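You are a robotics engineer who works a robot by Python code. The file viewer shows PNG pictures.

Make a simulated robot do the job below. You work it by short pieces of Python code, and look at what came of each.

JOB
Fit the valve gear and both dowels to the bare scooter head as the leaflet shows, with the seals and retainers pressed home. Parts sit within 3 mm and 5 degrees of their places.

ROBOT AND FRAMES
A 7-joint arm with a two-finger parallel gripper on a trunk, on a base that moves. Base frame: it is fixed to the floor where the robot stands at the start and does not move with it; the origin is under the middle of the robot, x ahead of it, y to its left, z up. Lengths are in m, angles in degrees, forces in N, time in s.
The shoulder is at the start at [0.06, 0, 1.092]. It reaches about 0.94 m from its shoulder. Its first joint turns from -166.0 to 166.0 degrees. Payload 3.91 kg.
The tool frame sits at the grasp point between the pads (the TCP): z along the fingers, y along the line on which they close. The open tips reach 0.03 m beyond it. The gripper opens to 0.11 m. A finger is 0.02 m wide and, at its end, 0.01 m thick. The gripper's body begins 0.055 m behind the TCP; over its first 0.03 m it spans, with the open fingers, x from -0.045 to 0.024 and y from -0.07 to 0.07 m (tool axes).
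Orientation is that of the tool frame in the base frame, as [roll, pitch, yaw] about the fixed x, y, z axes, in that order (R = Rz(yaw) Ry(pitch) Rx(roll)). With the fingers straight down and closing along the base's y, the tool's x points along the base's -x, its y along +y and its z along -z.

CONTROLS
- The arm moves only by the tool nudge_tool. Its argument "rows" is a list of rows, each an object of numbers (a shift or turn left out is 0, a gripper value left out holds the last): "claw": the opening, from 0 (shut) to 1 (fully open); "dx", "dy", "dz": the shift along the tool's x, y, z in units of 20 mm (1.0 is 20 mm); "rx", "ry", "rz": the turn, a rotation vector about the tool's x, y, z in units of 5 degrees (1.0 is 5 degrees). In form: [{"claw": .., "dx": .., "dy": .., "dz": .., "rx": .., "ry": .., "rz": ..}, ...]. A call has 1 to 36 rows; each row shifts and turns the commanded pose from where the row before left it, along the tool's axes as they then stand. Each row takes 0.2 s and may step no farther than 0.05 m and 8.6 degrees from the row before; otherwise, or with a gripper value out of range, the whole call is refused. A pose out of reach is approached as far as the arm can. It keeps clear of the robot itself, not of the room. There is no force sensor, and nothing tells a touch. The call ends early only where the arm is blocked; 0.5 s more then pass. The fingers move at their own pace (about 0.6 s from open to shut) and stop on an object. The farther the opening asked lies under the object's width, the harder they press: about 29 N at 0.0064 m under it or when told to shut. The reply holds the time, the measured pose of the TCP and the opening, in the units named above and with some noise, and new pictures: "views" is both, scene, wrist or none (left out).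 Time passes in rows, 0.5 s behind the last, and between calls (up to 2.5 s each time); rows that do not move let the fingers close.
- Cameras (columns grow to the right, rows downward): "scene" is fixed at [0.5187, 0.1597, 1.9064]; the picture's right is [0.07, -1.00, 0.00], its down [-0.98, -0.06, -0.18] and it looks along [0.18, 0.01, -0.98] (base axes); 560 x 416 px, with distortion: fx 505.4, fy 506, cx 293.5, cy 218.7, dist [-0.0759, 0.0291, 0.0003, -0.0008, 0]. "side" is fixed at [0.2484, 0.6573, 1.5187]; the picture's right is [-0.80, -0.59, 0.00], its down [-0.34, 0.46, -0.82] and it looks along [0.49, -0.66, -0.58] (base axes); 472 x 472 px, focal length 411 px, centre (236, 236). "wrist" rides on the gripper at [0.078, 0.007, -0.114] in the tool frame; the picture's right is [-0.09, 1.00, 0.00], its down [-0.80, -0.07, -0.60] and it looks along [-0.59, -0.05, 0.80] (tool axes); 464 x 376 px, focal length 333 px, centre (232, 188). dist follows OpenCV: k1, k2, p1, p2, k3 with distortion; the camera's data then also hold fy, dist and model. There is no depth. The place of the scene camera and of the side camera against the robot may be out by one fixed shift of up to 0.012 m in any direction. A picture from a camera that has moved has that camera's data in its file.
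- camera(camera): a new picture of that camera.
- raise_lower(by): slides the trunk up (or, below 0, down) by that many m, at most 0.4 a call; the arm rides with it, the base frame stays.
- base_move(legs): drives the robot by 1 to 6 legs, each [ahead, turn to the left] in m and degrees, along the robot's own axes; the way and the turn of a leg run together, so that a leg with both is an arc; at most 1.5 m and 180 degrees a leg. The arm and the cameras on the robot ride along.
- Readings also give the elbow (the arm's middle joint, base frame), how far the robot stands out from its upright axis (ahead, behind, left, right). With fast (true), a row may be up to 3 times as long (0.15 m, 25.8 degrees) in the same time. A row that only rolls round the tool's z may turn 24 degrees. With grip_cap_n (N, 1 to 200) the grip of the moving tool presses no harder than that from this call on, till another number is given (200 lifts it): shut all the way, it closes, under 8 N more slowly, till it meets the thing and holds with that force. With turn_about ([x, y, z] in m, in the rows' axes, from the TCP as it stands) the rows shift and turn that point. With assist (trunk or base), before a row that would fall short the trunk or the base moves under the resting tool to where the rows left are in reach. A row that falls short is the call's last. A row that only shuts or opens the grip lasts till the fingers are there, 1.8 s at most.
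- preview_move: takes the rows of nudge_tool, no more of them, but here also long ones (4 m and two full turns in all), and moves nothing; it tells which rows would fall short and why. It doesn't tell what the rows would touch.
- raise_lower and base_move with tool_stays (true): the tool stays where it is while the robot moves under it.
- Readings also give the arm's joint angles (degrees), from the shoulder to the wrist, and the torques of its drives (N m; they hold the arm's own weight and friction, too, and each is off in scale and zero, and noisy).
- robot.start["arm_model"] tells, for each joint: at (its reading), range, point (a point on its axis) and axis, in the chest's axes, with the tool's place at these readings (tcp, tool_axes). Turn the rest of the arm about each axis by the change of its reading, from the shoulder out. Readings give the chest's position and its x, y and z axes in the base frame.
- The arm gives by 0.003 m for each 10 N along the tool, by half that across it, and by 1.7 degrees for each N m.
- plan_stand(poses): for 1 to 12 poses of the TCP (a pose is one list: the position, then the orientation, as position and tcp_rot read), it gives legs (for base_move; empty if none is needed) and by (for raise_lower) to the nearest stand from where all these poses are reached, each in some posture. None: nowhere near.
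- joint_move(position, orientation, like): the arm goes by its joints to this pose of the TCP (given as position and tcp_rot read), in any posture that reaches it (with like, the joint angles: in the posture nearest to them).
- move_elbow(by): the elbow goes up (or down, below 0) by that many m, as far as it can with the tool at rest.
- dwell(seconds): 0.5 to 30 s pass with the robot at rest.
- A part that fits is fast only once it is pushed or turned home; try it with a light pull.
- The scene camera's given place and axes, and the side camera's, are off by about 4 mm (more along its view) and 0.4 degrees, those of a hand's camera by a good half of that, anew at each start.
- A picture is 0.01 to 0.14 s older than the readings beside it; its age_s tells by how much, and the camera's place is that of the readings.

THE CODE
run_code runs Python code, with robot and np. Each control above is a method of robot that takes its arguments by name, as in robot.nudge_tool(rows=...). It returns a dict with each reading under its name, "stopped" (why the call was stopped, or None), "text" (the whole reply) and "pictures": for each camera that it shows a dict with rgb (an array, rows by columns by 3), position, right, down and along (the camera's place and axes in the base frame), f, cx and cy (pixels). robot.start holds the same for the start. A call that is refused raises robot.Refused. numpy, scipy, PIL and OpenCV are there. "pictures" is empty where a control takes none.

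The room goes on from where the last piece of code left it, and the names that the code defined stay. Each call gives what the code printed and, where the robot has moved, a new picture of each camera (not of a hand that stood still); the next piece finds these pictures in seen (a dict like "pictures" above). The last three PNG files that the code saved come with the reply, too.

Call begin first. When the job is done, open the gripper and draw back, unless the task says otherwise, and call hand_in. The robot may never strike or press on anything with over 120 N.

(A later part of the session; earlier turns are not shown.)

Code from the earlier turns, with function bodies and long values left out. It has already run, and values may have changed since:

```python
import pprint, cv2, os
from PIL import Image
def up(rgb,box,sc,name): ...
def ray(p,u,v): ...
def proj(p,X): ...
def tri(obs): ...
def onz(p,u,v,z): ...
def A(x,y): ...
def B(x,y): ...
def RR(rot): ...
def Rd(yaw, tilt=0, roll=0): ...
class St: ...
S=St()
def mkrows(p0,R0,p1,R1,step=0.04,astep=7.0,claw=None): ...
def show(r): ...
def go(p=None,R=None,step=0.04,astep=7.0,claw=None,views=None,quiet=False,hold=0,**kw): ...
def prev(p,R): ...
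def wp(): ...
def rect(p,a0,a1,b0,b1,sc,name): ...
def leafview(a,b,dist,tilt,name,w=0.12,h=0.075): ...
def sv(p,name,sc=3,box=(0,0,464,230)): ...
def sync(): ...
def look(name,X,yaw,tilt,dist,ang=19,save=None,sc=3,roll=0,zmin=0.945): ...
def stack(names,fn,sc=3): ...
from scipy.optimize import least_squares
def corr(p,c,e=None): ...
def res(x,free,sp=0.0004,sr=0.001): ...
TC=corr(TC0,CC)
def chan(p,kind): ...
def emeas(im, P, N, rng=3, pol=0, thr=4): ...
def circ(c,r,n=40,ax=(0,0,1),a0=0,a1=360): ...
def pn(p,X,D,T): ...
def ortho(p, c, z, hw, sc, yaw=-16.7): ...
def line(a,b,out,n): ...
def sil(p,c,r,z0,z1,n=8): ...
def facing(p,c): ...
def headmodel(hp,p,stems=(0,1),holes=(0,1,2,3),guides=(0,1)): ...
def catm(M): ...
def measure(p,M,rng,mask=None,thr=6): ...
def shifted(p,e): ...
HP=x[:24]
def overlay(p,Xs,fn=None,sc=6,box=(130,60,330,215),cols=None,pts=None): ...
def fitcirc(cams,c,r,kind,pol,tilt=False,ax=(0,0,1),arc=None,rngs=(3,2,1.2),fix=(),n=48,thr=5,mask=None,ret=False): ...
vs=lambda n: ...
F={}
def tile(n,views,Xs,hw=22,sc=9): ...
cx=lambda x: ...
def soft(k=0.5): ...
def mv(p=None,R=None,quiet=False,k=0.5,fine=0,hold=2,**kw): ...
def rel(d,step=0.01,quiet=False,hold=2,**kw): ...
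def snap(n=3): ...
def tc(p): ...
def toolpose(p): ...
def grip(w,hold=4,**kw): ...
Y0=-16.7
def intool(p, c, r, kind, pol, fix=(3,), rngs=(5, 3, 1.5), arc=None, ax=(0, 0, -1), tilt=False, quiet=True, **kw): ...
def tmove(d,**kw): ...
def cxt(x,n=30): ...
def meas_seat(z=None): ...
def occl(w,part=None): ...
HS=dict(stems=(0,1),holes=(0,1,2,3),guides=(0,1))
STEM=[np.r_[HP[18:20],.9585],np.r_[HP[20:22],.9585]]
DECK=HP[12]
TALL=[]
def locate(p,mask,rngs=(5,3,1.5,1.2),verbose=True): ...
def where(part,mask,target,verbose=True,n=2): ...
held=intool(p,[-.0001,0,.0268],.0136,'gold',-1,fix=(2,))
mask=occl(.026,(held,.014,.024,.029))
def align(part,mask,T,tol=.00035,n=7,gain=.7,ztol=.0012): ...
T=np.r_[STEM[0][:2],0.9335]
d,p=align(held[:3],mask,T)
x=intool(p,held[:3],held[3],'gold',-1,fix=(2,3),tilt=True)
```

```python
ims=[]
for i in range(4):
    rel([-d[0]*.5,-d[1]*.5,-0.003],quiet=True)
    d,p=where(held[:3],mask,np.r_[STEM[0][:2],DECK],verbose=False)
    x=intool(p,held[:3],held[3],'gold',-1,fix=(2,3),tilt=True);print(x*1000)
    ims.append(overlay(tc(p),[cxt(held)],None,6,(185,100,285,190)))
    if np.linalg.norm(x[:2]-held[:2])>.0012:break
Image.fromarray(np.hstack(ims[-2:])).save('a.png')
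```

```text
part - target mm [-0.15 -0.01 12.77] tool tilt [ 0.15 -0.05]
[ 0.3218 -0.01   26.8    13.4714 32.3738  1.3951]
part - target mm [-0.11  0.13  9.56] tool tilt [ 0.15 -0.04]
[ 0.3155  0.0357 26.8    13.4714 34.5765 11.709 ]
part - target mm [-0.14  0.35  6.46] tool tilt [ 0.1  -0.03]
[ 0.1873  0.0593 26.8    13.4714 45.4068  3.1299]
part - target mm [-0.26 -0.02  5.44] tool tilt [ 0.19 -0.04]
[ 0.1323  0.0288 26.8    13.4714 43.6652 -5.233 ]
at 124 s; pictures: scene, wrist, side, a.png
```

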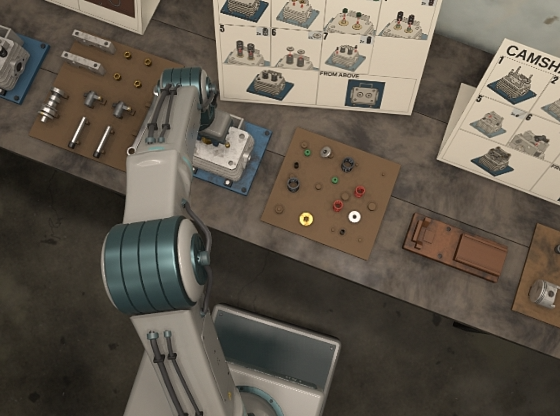

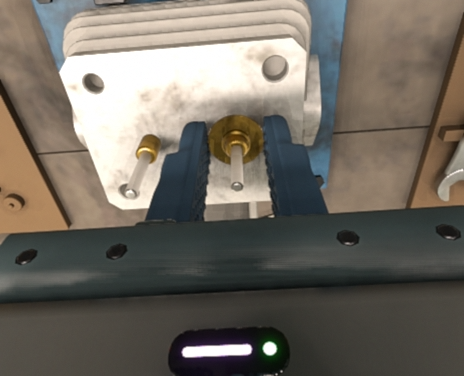

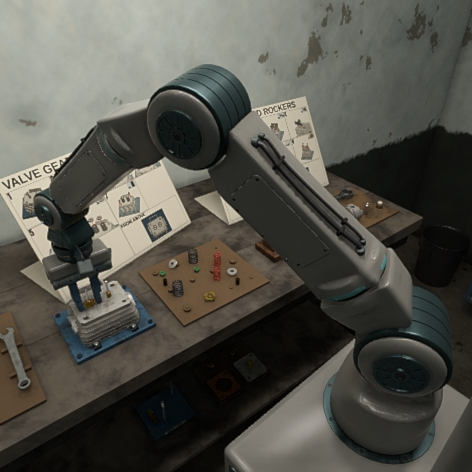

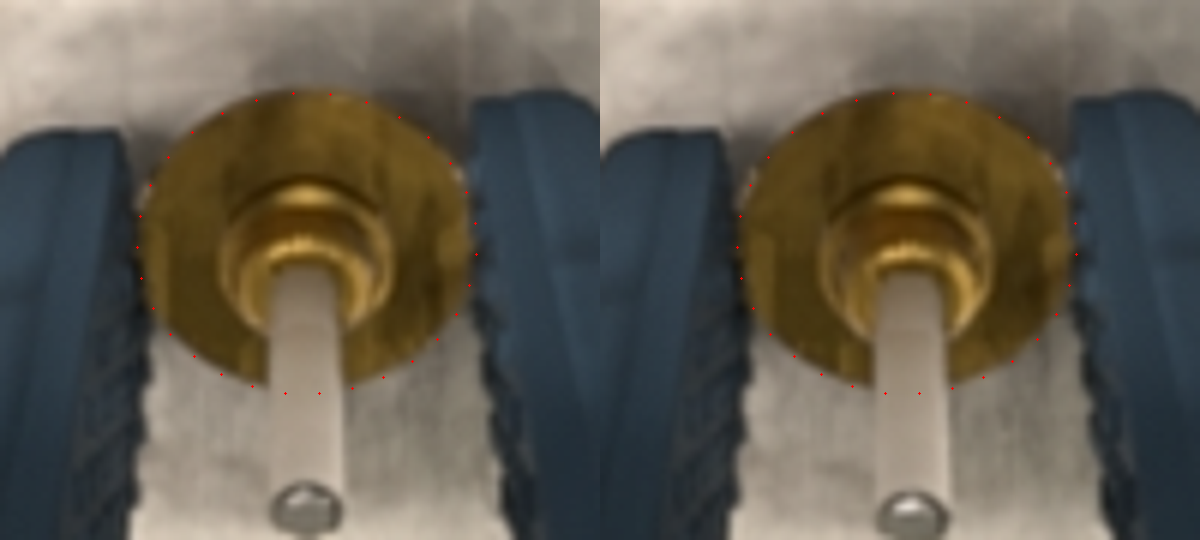

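```python
print(S.last['position'],S.p,S.last['joint torques'],toolpose(p)[0])
r=robot.dwell(seconds=1.0);print(r['position'],r['joint torques'])
d,p=where(held[:3],mask,np.r_[STEM[0][:2],DECK])
grip(.034)
p=locate(snap(),occl(.034,(held,.014,.024,.032)));print(toolpose(p)[0])
rel([0,0,.02],step=.005);rel([0,0,.05],step=.02)
HS['guides']=(1,);TALL=[(STEM[0],.0137,DECK,DECK+.003)]
p=locate(snap(),occl(.034))
x=fitcirc([p],np.r_[STEM[0][:2],DECK+.002],.0136,'gold',-1,fix=(3,))
overlay(p,[p['used'],cx(x)],'a.png',5,(100,0,380,200));
```

```text
[0.8376, 0.3461, 0.9491] [0.8382 0.3465 0.9481] [0.59, -17.46, -1.19, -6.13, -0.22, -0.11, 0.05] [0.8372 0.3469 0.9495]
[0.8376, 0.3461, 0.9491] [1.3, -17.42, -1.32, -5.66, -0.32, -0.03, 0.1]
  loc: n 174 med px 0.2 shift [ 0.1 -0.2  0.3] [-0.02  0.02 -0.13]
part - target mm [-0.23 -0.06  5.39] tool tilt [ 0.19 -0.04]
t 126.4 pos [0.8379 0.3456 0.9491] err mm [-0.3 -0.9  1. ] rot err [ 0.1 -0.   0.1] open 0.0336 stop None
  loc: n 162 med px 0.19 shift [ 0.  -0.1  0.2] [-0.03  0.01 -0.11]
[0.8375 0.3464 0.9493]
t 128.2 pos [0.8368 0.3455 0.9679] err mm [-1.4 -1.  -0.2] rot err [ 0.1 -0.   0.1] open 0.0337 stop None
t 129.3 pos [0.8376 0.3444 1.0191] err mm [-0.6 -2.1  1. ] rot err [ 0.1 -0.1  0.1] open 0.0337 stop None
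  loc: n 209 med px 0.17 shift [-0.2  1.   0.6] [ 0.01  0.01 -0.02]
c [840.71 345.62 909.57] r 13.6 tilt [0. 0.] med px 0.07 44
at 130 s; pictures: scene, wrist, side, a.png
```

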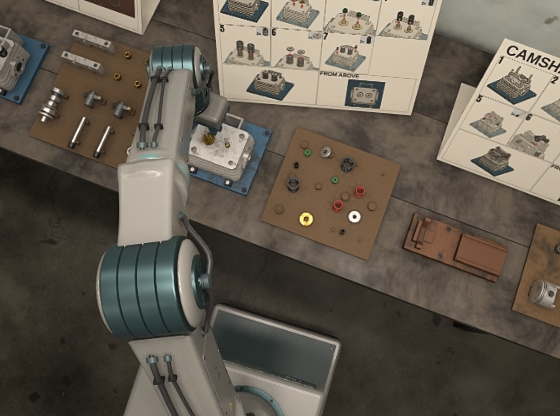

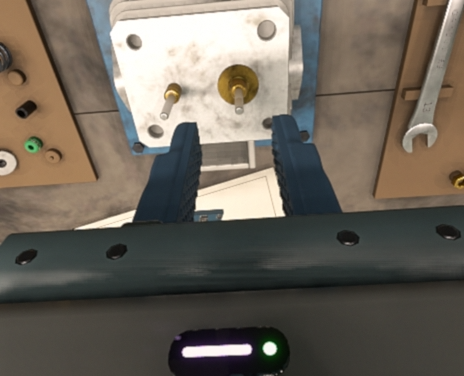

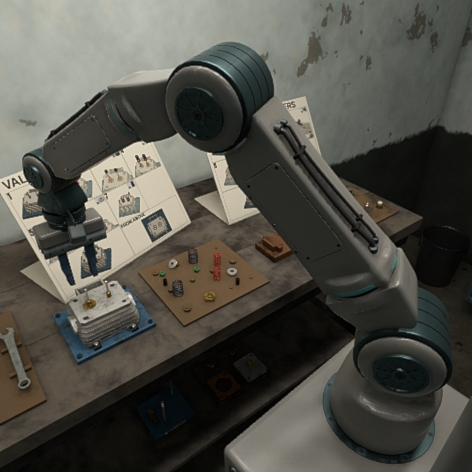

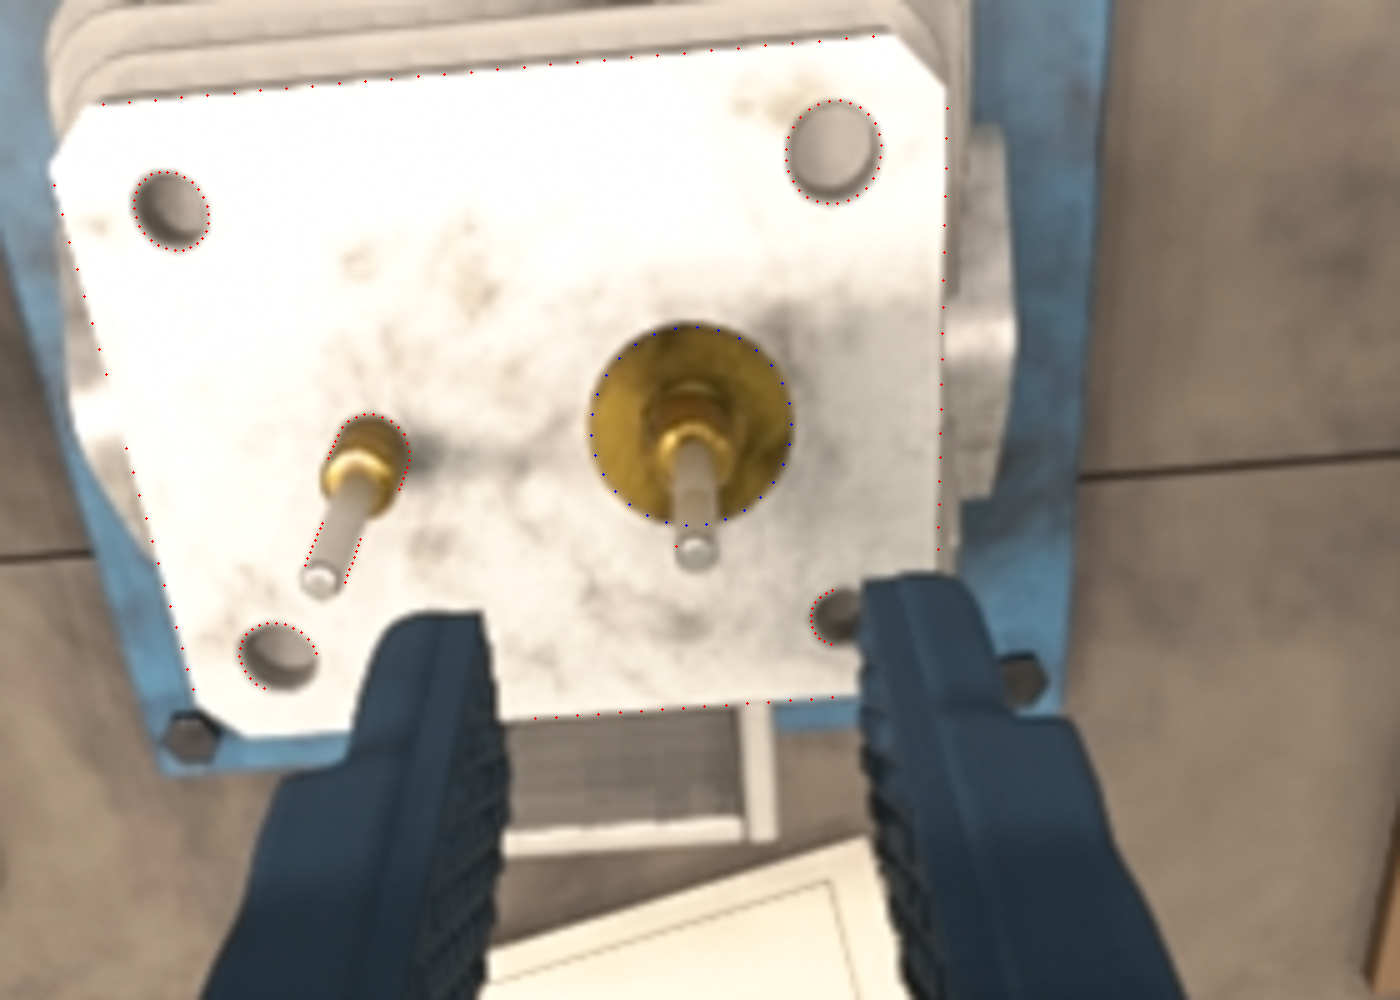

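```python
x=fitcirc([p],np.r_[STEM[0][:2],DECK+.001],.0136,'blue',1,fix=(2,))
def centre(goal,r,kind,pol,start,n=5,tol=.0004,fixz=False,arc=None,rngs=(6,3,1.5),zt=.0006):
    c=np.array(start,float)
    for i in range(n):
        p=snap(2);x=intool(p,c,r,kind,pol,rngs=rngs,arc=arc);e=x[:3]-goal;print('  in tool',np.round(x[:3]*1000,2))
        if (np.linalg.norm(e[:2])<tol and abs(e[2])<zt) or i==n-1:break
        g=1 if np.linalg.norm(e)>.002 else .7
        tmove(e*g,quiet=True,step=.005);c=x[:3]-e*g
    return x,p
mv([.72,.16,1.02],claw=.042/.11);mv([.6958,.1377,.906],step=.03)
x,p=centre(np.array([0,0,.0268]),.0136,'gold',-1,[0,0,.04])
overlay(tc(p),[cxt(x)],'a.png');
```

```text
c [837.65 346.62 918.24] r 13.47 tilt [0. 0.] med px 0.06 48
t 131.8 pos [0.7188 0.1598 1.0212] err mm [-1.2 -0.2  1.2] rot err [ 0.1 -0.   0.1] open 0.042 stop None
t 133.0 pos [0.6939 0.1376 0.9054] err mm [-1.9 -0.1 -0.6] rot err [ 0.1 -0.   0.1] open 0.042 stop None
  in tool [-0.49 -0.79 40.57]
  in tool [ 1.13 -0.25 26.89]
  in tool [ 0.17  0.01 27.  ]
at 136 s; pictures: scene, wrist, side, a.png
```

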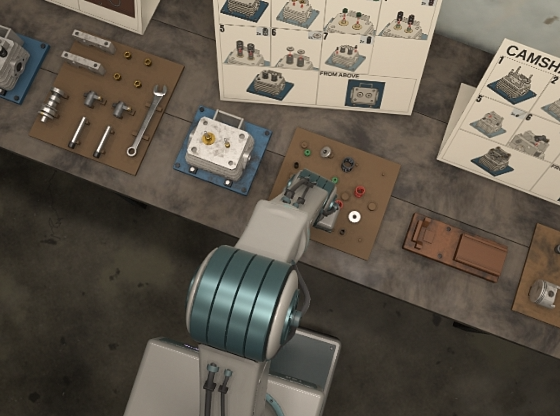

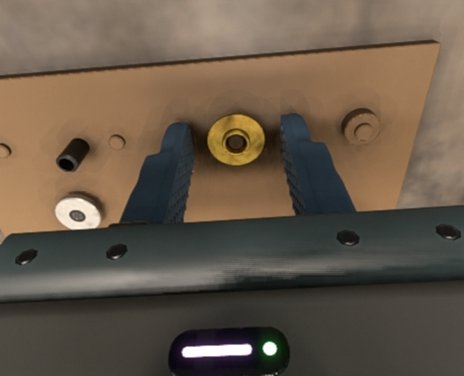

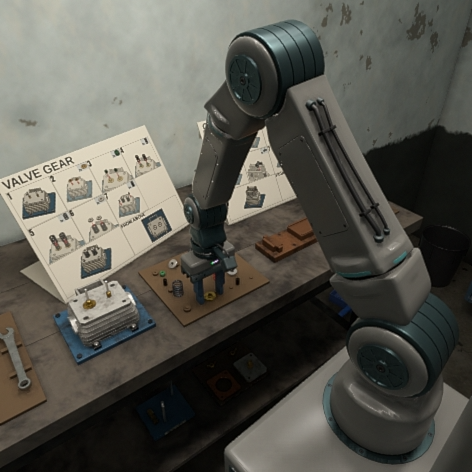

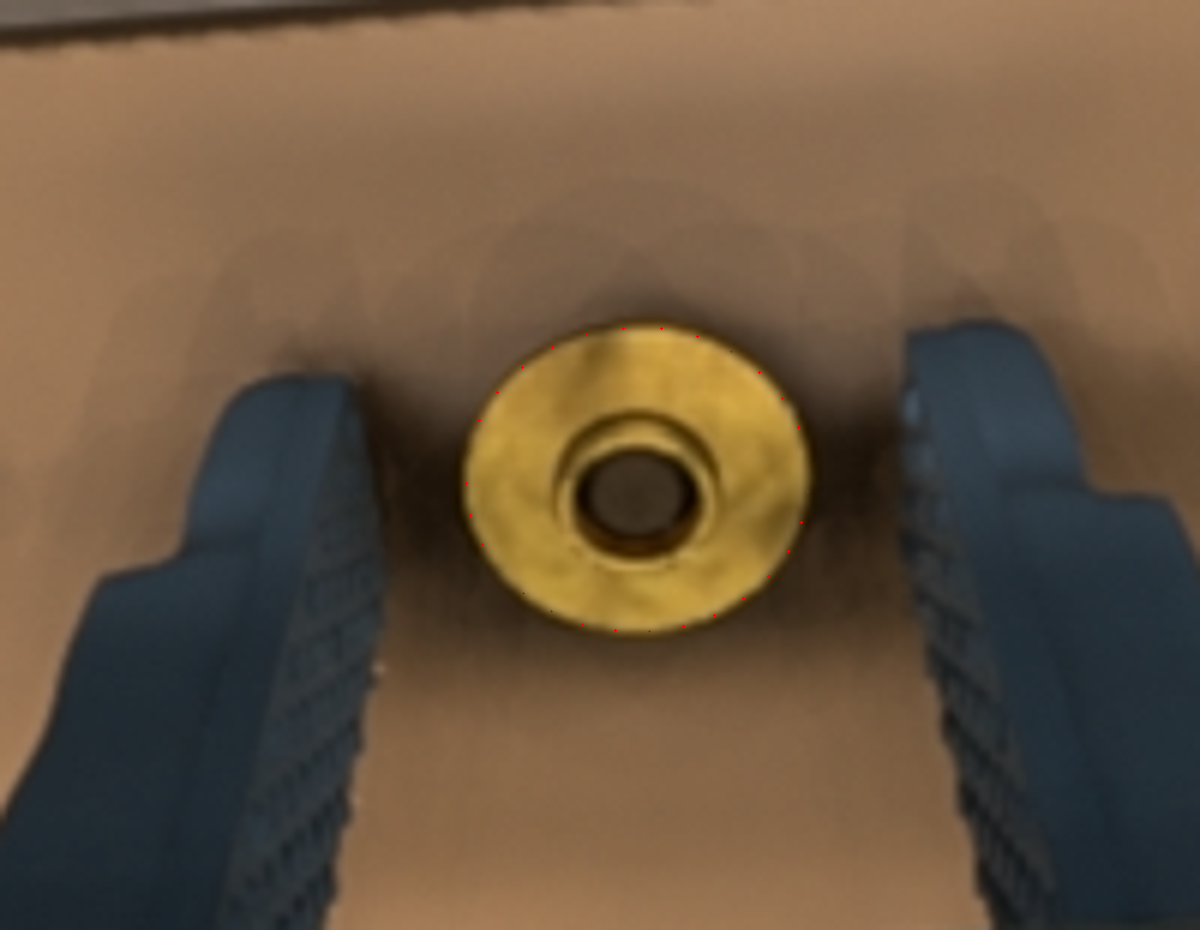

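```python
grip(0.031,hold=2);grip(0.018)
rel([0,0,.012],step=.004);rel([0,0,.04],step=.02)
p=snap();held=intool(p,[0,0,.027],.0136,'gold',-1,fix=(2,));print(held*1000)
mask=occl(.026,(held,.014,.024,.029))
rel([0,0,.075],step=.03);mv([*STEM[1][:2],1.005])
d,p=where(held[:3],mask,STEM[1])
assert np.linalg.norm(d[:2])<.003
rel([-d[0],-d[1],-d[2]+.006],step=.008)
d,p=where(held[:3],mask,STEM[1])
assert np.linalg.norm(d[:2])<.002
rel([-d[0]*.7,-d[1]*.7,-d[2]-.024],step=.005)
d,p=align(held[:3],mask,np.r_[STEM[1][:2],0.9335])
x=intool(p,held[:3],held[3],'gold',-1,fix=(2,3),tilt=True);print(x*1000)
overlay(p,[p['used']],'a.png',5,(100,0,380,200));
```

```text
t 137.3 pos [0.6952 0.1382 0.8926] err mm [-0.   1.3  0.4] rot err [ 0.1 -0.   0.1] open 0.0311 stop None
t 138.9 pos [0.6953 0.1383 0.8926] err mm [0.1 1.4 0.4] rot err [ 0.1 -0.   0.1] open 0.0259 stop None
t 140.0 pos [0.6953 0.1377 0.9036] err mm [ 0.1  0.8 -0.6] rot err [ 0.1 -0.   0.1] open 0.0259 stop None
t 141.0 pos [0.6943 0.1376 0.9439] err mm [-0.9  0.7 -0.3] rot err [-0.  -0.1  0.2] open 0.0259 stop None
[ 0.3608 -0.0102 27.     13.4098  0.     -0.    ]
t 142.5 pos [0.695  0.1363 1.0194] err mm [-0.2 -0.6  0.2] rot err [ 0.1 -0.1  0.2] open 0.0259 stop None
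t 144.3 pos [0.8239 0.3066 1.0032] err mm [-1.6  0.3 -1.8] rot err [-0.   0.  -0.5] open 0.0259 stop None
  loc: n 180 med px 0.18 shift [-0.5 -0.7 -0.6] [-0.01  0.02 -0.03]
part - target mm [-0.51 -0.12 18.28] tool tilt [-0.15 -0.16]
t 146.0 pos [0.8269 0.3085 0.991 ] err mm [ 0.9  2.  -1.7] rot err [-0.1  0.  -0.5] open 0.0259 stop None
  loc: n 178 med px 0.18 shift [-1.   0.1  0.4] [0.02 0.01 0.03]
part - target mm [0.31 1.16 5.72] tool tilt [-0.15 -0.12]
t 148.1 pos [0.8261 0.3076 0.9616] err mm [ 0.3  2.  -1.4] rot err [-0.1  0.  -0.5] open 0.0259 stop None
part - target mm [0.97 0.98 1.31] tool tilt [-0.13 -0.04]
part - target mm [0.15 0.08 0.16] tool tilt [-0.15 -0.08]
[  0.634   -0.0178  27.      13.4098 -14.8087  22.4392]
at 150 s; pictures: scene, wrist, side, a.png
```

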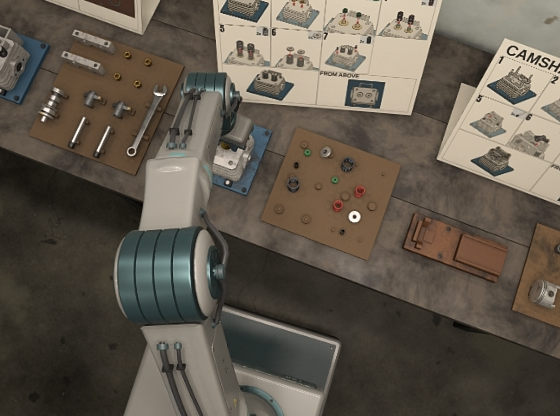

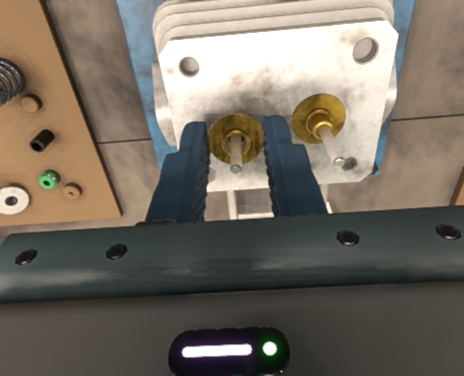

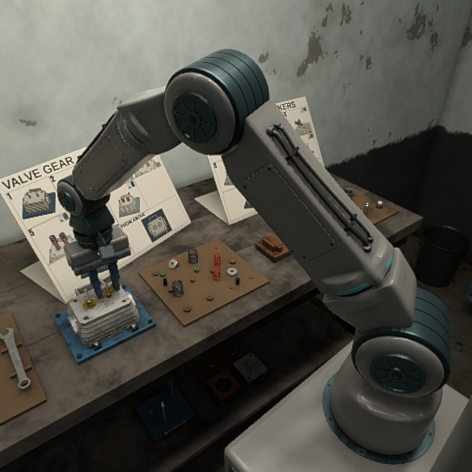

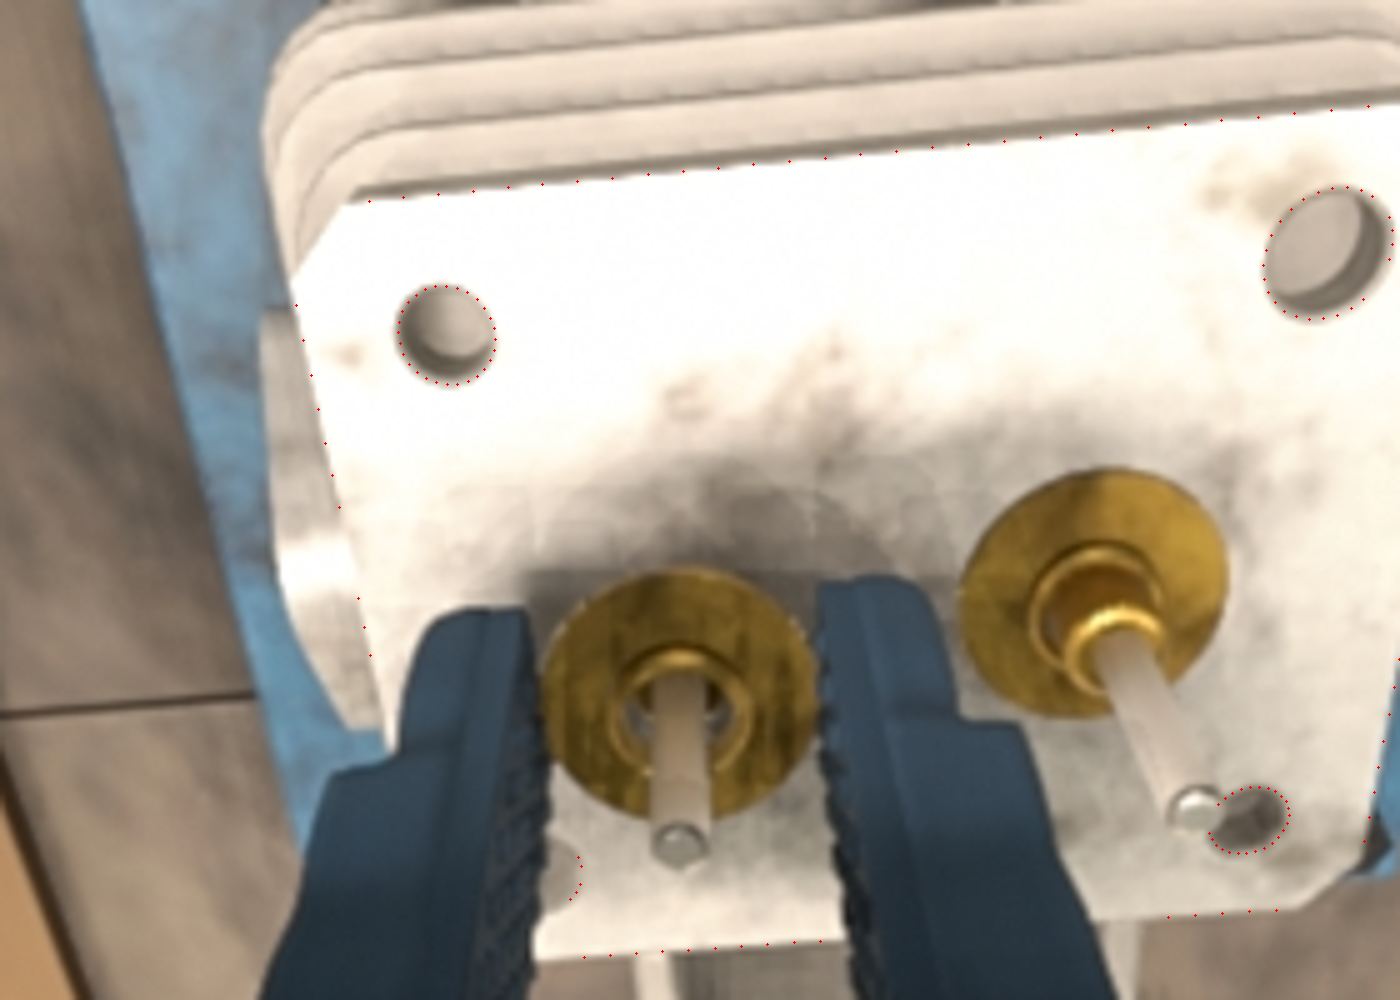

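```python
ok=True
for i in range(4):
    rel([-d[0]*.5,-d[1]*.5,-0.003],quiet=True)
    d,p=where(held[:3],mask,np.r_[STEM[1][:2],DECK],verbose=False)
    x=intool(p,held[:3],held[3],'gold',-1,fix=(2,3),tilt=True);print(x*1000,S.last['joint torques'])
    if np.linalg.norm(x[:2]-held[:2])>.0012:ok=False;break
if ok:
    grip(.034);rel([0,0,.02],step=.005);rel([0,0,.05],step=.02)
    HS['guides']=();TALL=[(STEM[i],.0137,DECK,DECK+.003) for i in(0,1)]
    p=locate(snap(),occl(.034))
    xs=[fitcirc([p],np.r_[STEM[i][:2],DECK+.001],.0136,'blue',1,fix=(2,)) for i in(0,1)]
    overlay(p,[p['used'],cx(xs[0]),cx(xs[1])],'a.png',5,(100,0,380,200))
```

```text
part - target mm [ 0.15  0.21 14.04] tool tilt [-0.15 -0.05]
[ 0.6334  0.0089 27.     13.4098 -3.6399 12.5607] [0.16, -18.91, -0.25, -7.34, -0.06, 0.0, 0.06]
part - target mm [-0.55 -0.11 10.09] tool tilt [-0.17 -0.03]
[ 0.5166 -0.0077 27.     13.4098 51.6499 12.8477] [1.25, -18.8, -1.64, -7.41, -0.27, -0.19, 0.11]
part - target mm [-0.4  0.2  7.2] tool tilt [-0.26 -0.09]
[ 0.4607 -0.0194 27.     13.4098 61.144   5.7816] [0.78, -18.38, -1.27, -7.46, -0.22, -0.53, 0.08]
part - target mm [-0.53  0.09  5.42] tool tilt [-0.28  0.07]
[ 0.4296 -0.0318 27.     13.4098 58.093   4.9754] [1.59, -18.33, -1.49, -6.91, -0.43, -0.56, 0.08]
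t 156.1 pos [0.8266 0.3068 0.9495] err mm [ 1.2  2.  -0.6] rot err [-0.5  0.1 -0.3] open 0.0339 stop None
t 157.4 pos [0.8254 0.3042 0.9697] err mm [-0.  -0.6 -0.4] rot err [-0.5  0.1 -0.3] open 0.0339 stop None
t 158.5 pos [0.8256 0.3064 1.0186] err mm [ 0.2  1.6 -1.5] rot err [-0.5  0.1 -0.3] open 0.0339 stop None
  loc: n 197 med px 0.17 shift [-0.4  0.7  0.7] [0.05 0.03 0.02]
c [837.82 347.19 918.24] r 13.61 tilt [0. 0.] med px 0.08 45
c [825.2  306.34 918.24] r 13.49 tilt [0. 0.] med px 0.07 48
at 159 s; pictures: scene, wrist, side, a.png
```

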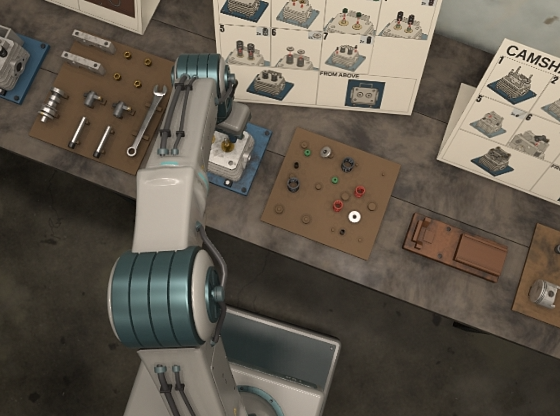

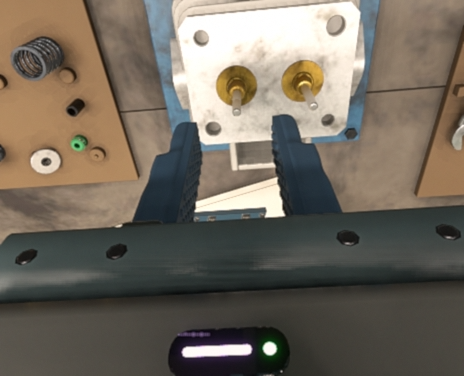

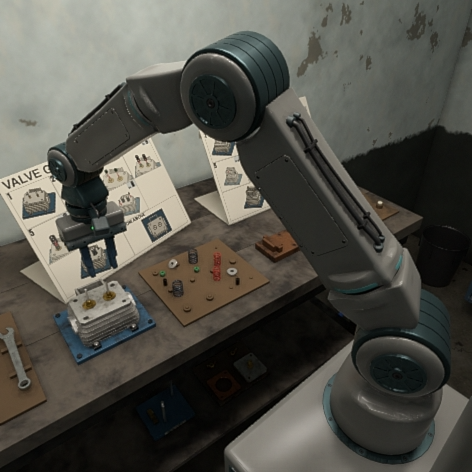

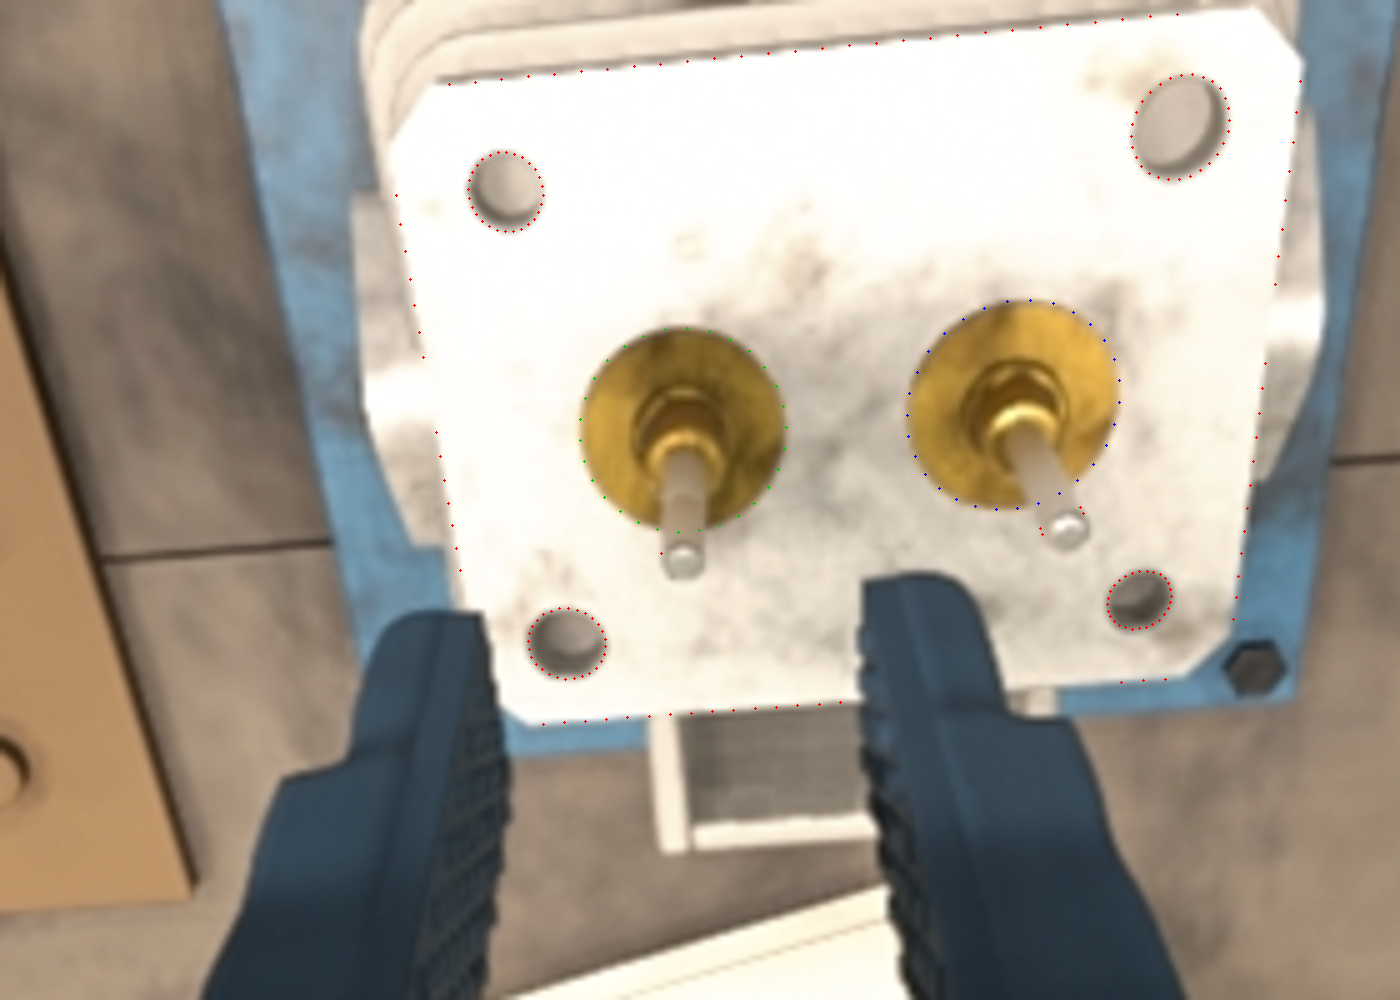

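```python
def sealfit(p,z,c0=(0,0)):
    # z: tool z of the seal's top face
    a=intool(p,[c0[0],c0[1],z+.001],.006,'green',-1,fix=(2,),rngs=(6,3,1.5),arc=(90,270))
    b=intool(p,[a[0],a[1],z],.00245,'green',1,fix=(2,),rngs=(2,1.2))
    return a,b
def toolz(p): return (toolpose(p)[0][2]+S.last['position'][2])/2
mv([.79,.12,1.02],Rd(Y0),claw=.024/.11);mv([.7837,.0826,.915],step=.03)
zs=[]
p=snap();zs.append(toolz(p)-S.p[2]);a,b=sealfit(p,toolz(p)-.8672);print(a*1000,b*1000)
tmove([b[0],b[1],b[2]-.0335],step=.005)
p=snap();zs.append(toolz(p)-S.p[2]);a,b=sealfit(p,toolz(p)-.8672);print(a*1000,b*1000)
overlay(tc(p),[cxt(a),cxt(b)],'a.png');
```

```text
t 160.7 pos [0.7907 0.1184 1.019 ] err mm [ 0.7 -1.6 -1. ] rot err [ 0.1 -0.1 -0.2] open 0.0238 stop None
t 162.1 pos [0.7829 0.0836 0.9163] err mm [-0.8  1.   1.3] rot err [-0.2  0.1  0.2] open 0.0238 stop None
[ 0.3649 -0.1123 50.1285  6.1048  0.     -0.    ] [ 0.7316 -0.0791 49.1285  2.2046  0.     -0.    ]
t 163.8 pos [0.7823 0.0827 0.9005] err mm [-0.7 -0.   1.1] rot err [-0.1 -0.1  0.1] open 0.0238 stop None
[-0.2425 -0.3282 33.8321  6.1737  0.     -0.    ] [-0.0668 -0.3297 32.8321  2.305   0.     -0.    ]
at 164 s; pictures: scene, wrist, side, a.png
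```

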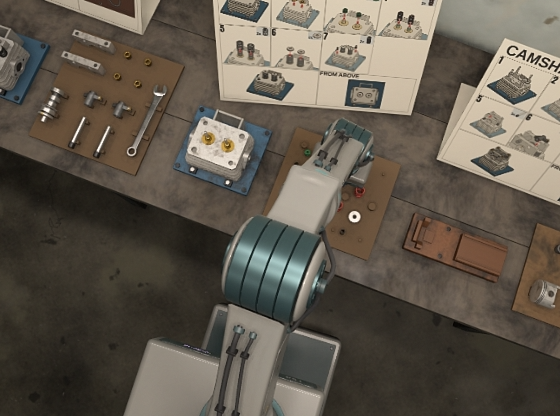

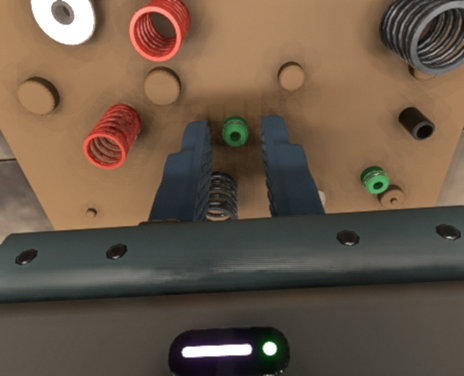

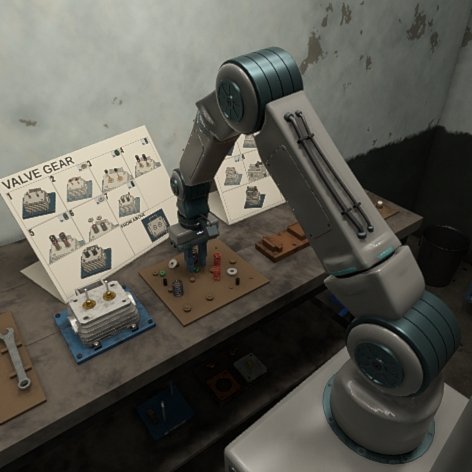

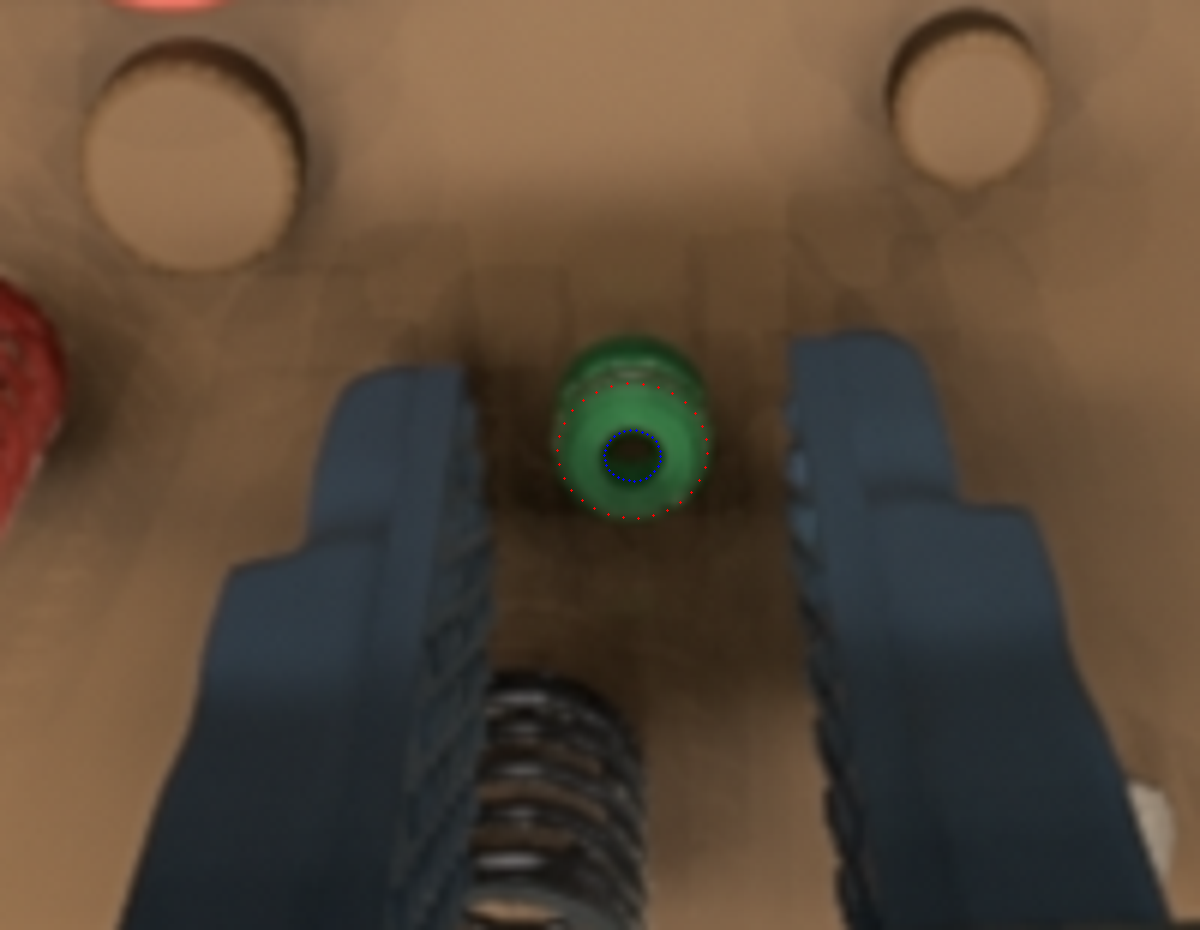

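```python
ONMAT={'in1','in2','out1','out2','seal1','seal2','ret2','ret1'}
def matmodel(p):
    M=[]
    for n in sorted(ONMAT):
        x=F[n];a=facing(p,x)
        if n[:2]=='in':M.append((circ(x[:3],x[3],24,a0=a+90,a1=a+270),'red',-1))
        if n[:3]=='out':M.append((circ(x[:3],x[3],24,a0=a+90,a1=a+270),'neutral',-1))
        if n[:4]=='seal':M.append((circ(x[:3],x[3],20,a0=a+90,a1=a+270),'green',-1));M.append((circ([x[0],x[1],.8672],.00245,16),'gray',1))
        if n[:3]=='ret':M.append((circ(x[:3],x[3],30,(x[4],x[5],1)),'gray',-1))
    return M
def mlocate(p,mask,rngs=(5,3,1.5,1.2)):
    e=np.zeros(6)
    for rng in rngs:
        c=shifted(p,e);M=matmodel(c);Q,N,ok=measure(c,M,rng,mask,5);X=catm(M)[0]
        f=lambda e:np.r_[((proj(shifted(p,e),X)-Q)*N).sum(1)[ok]/0.6,e[:3]/.0008,e[3:]/.0015]
        so=least_squares(f,e,loss='cauchy' if rng<2 else 'soft_l1',x_scale=.001);e=so.x
    print('  mloc: n',ok.sum(),'med px',round(np.median(np.abs(so.fun[:-6]))*.6,2),'shift',np.round(e[:3]*1000,1),np.round(np.degrees(e[3:]),2))
    q=shifted(p,e);q['used']=X[ok];return q
q=mlocate(p,occl(.024));print(toolpose(q)[0],S.last['position'],S.p)
z=toolpose(q)[0][2]-.8672
tmove([b[0],b[1],z-.0232],step=.004)
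p=snap();q=mlocate(p,occl(.024));print(toolpose(q)[0],S.last['position'],S.p,S.last['joint torques'])
z=toolpose(q)[0][2]-.8672;a,b=sealfit(p,z);print(a*1000,b*1000)
overlay(q,[q['used']],'a.png',3,(0,0,464,230));
```

```text
mloc: n 143 med px 0.19 shift [1.  0.1 0.9] [0.13 0.28 0.04]
[0.7837 0.0828 0.8999] [0.7823, 0.0826, 0.9007] [0.783  0.0827 0.8994]
t 165.4 pos [0.7829 0.0828 0.8899] err mm [-0.   0.4  0. ] rot err [-0.1 -0.1 -0. ] open 0.0238 stop None
  mloc: n 141 med px 0.17 shift [ 1.9 -1.   0.8] [ 0.21  0.42 -0.08]
[0.7839 0.0826 0.8903] [0.7828, 0.0828, 0.8899] [0.7829 0.0824 0.8899] [0.36, -18.8, -0.77, -5.67, -0.01, 0.14, 0.06]
[ 0.0032 -0.1408 24.0879  6.1379  0.     -0.    ] [ 0.5988 -0.0852 23.0879  2.0123  0.     -0.    ]
at 166 s; pictures: scene, wrist, side, a.png
```

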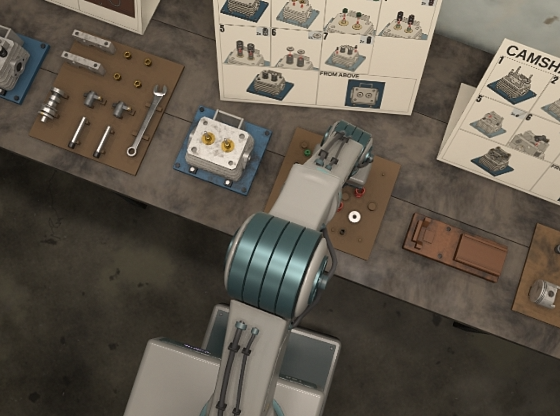

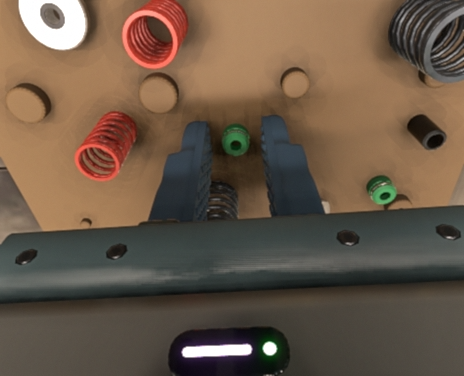

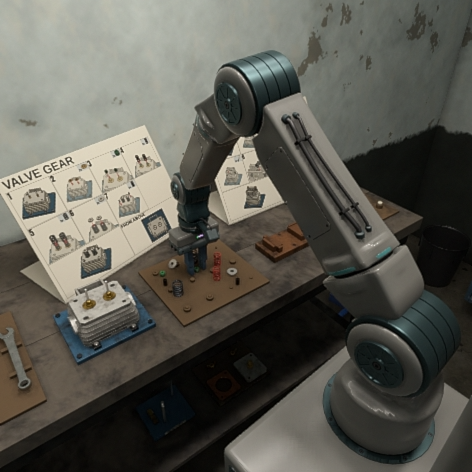

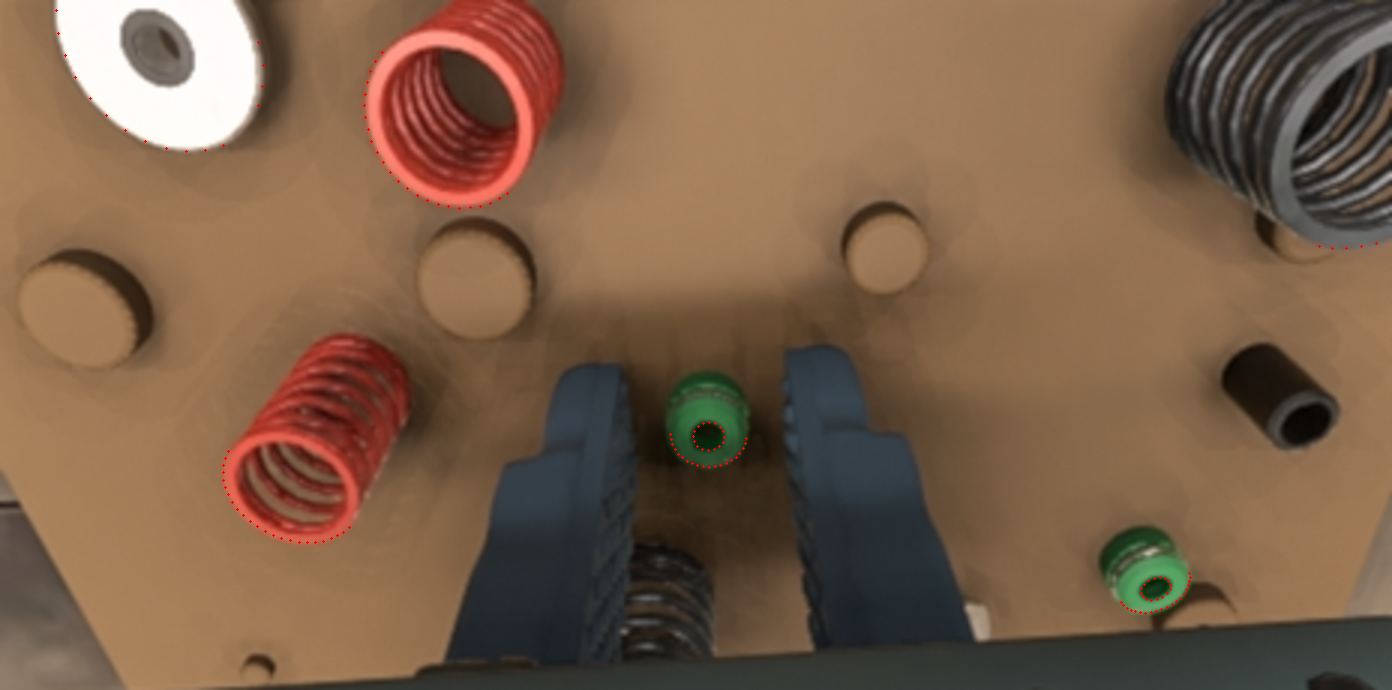

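```python
grip(.016,hold=2);grip(0.0,grip_cap_n=15);grip(0.0,grip_cap_n=200,hold=2)
ZS=.0230
def sealfit(p,z,c0=(0,0)):
    a=intool(p,[c0[0],c0[1],z+.001],.006,'green',-1,fix=(2,),rngs=(4,2,1.5),arc=(90,270))
    b=intool(p,[a[0],a[1],z],.00245,'gray',1,fix=(2,),rngs=(2,1.2))
    return a,b
p=snap();a,b=sealfit(p,ZS);print(a*1000,b*1000)
rel([0,0,.012],step=.004);rel([0,0,.04],step=.02);ONMAT.discard('seal2')
p=snap();a,b=sealfit(p,ZS);print(a*1000,b*1000)
overlay(tc(p),[cxt(a),cxt(b)],'b.png',10,(185,100,285,190))
held=np.r_[(a[:2]+b[:2])/2,ZS];mask=occl(.011,(held,.0065,.022,.035))
rel([0,0,.08],step=.03);mv([*STEM[0][:2],1.02])
d,p=where(held,mask,STEM[0])
overlay(p,[p['used'],circ(STEM[0],.0025,16)[0]],'a.png',5,(100,0,380,200));
```

```text
t 167.2 pos [0.7831 0.0829 0.8897] err mm [ 0.2  0.5 -0.2] rot err [-0.1  0.   0.2] open 0.0161 stop None
t 168.6 pos [0.7833 0.083  0.8895] err mm [ 0.4  0.6 -0.4] rot err [-0.1  0.   0.2] open 0.0122 stop None
t 169.3 pos [0.7828 0.0828 0.8898] err mm [-0.1  0.4 -0.1] rot err [-0.1  0.   0.2] open 0.0121 stop None
[-0.7966  0.0392 24.      5.9013  0.     -0.    ] [-0.4023 -0.0408 23.      2.6256  0.     -0.    ]
t 170.9 pos [0.7828 0.0828 0.9017] err mm [-0.1  0.4 -0.2] rot err [-0.1  0.   0.2] open 0.0121 stop None
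t 171.9 pos [0.7822 0.0823 0.9428] err mm [-0.7 -0.1  0.9] rot err [-0.   0.   0.1] open 0.0121 stop None
[-1.1236 -0.1696 24.      5.4637  0.     -0.    ] [-0.2755 -0.1262 23.      2.6717  0.     -0.    ]
t 173.4 pos [0.7844 0.0825 1.0227] err mm [1.5 0.1 0.8] rot err [-0.   0.   0.1] open 0.0121 stop None
t 175.8 pos [0.8359 0.3471 1.0187] err mm [-1.7  0.2 -1.3] rot err [-0.   0.   0.1] open 0.0121 stop None
  loc: n 171 med px 0.18 shift [ 0.1  0.8 -0.2] [ 0.13 -0.02  0.03]
part - target mm [-2.02  1.13 37.93] tool tilt [-0.07  0.04]
at 176 s; pictures: scene, wrist, side, b.png, a.png
```

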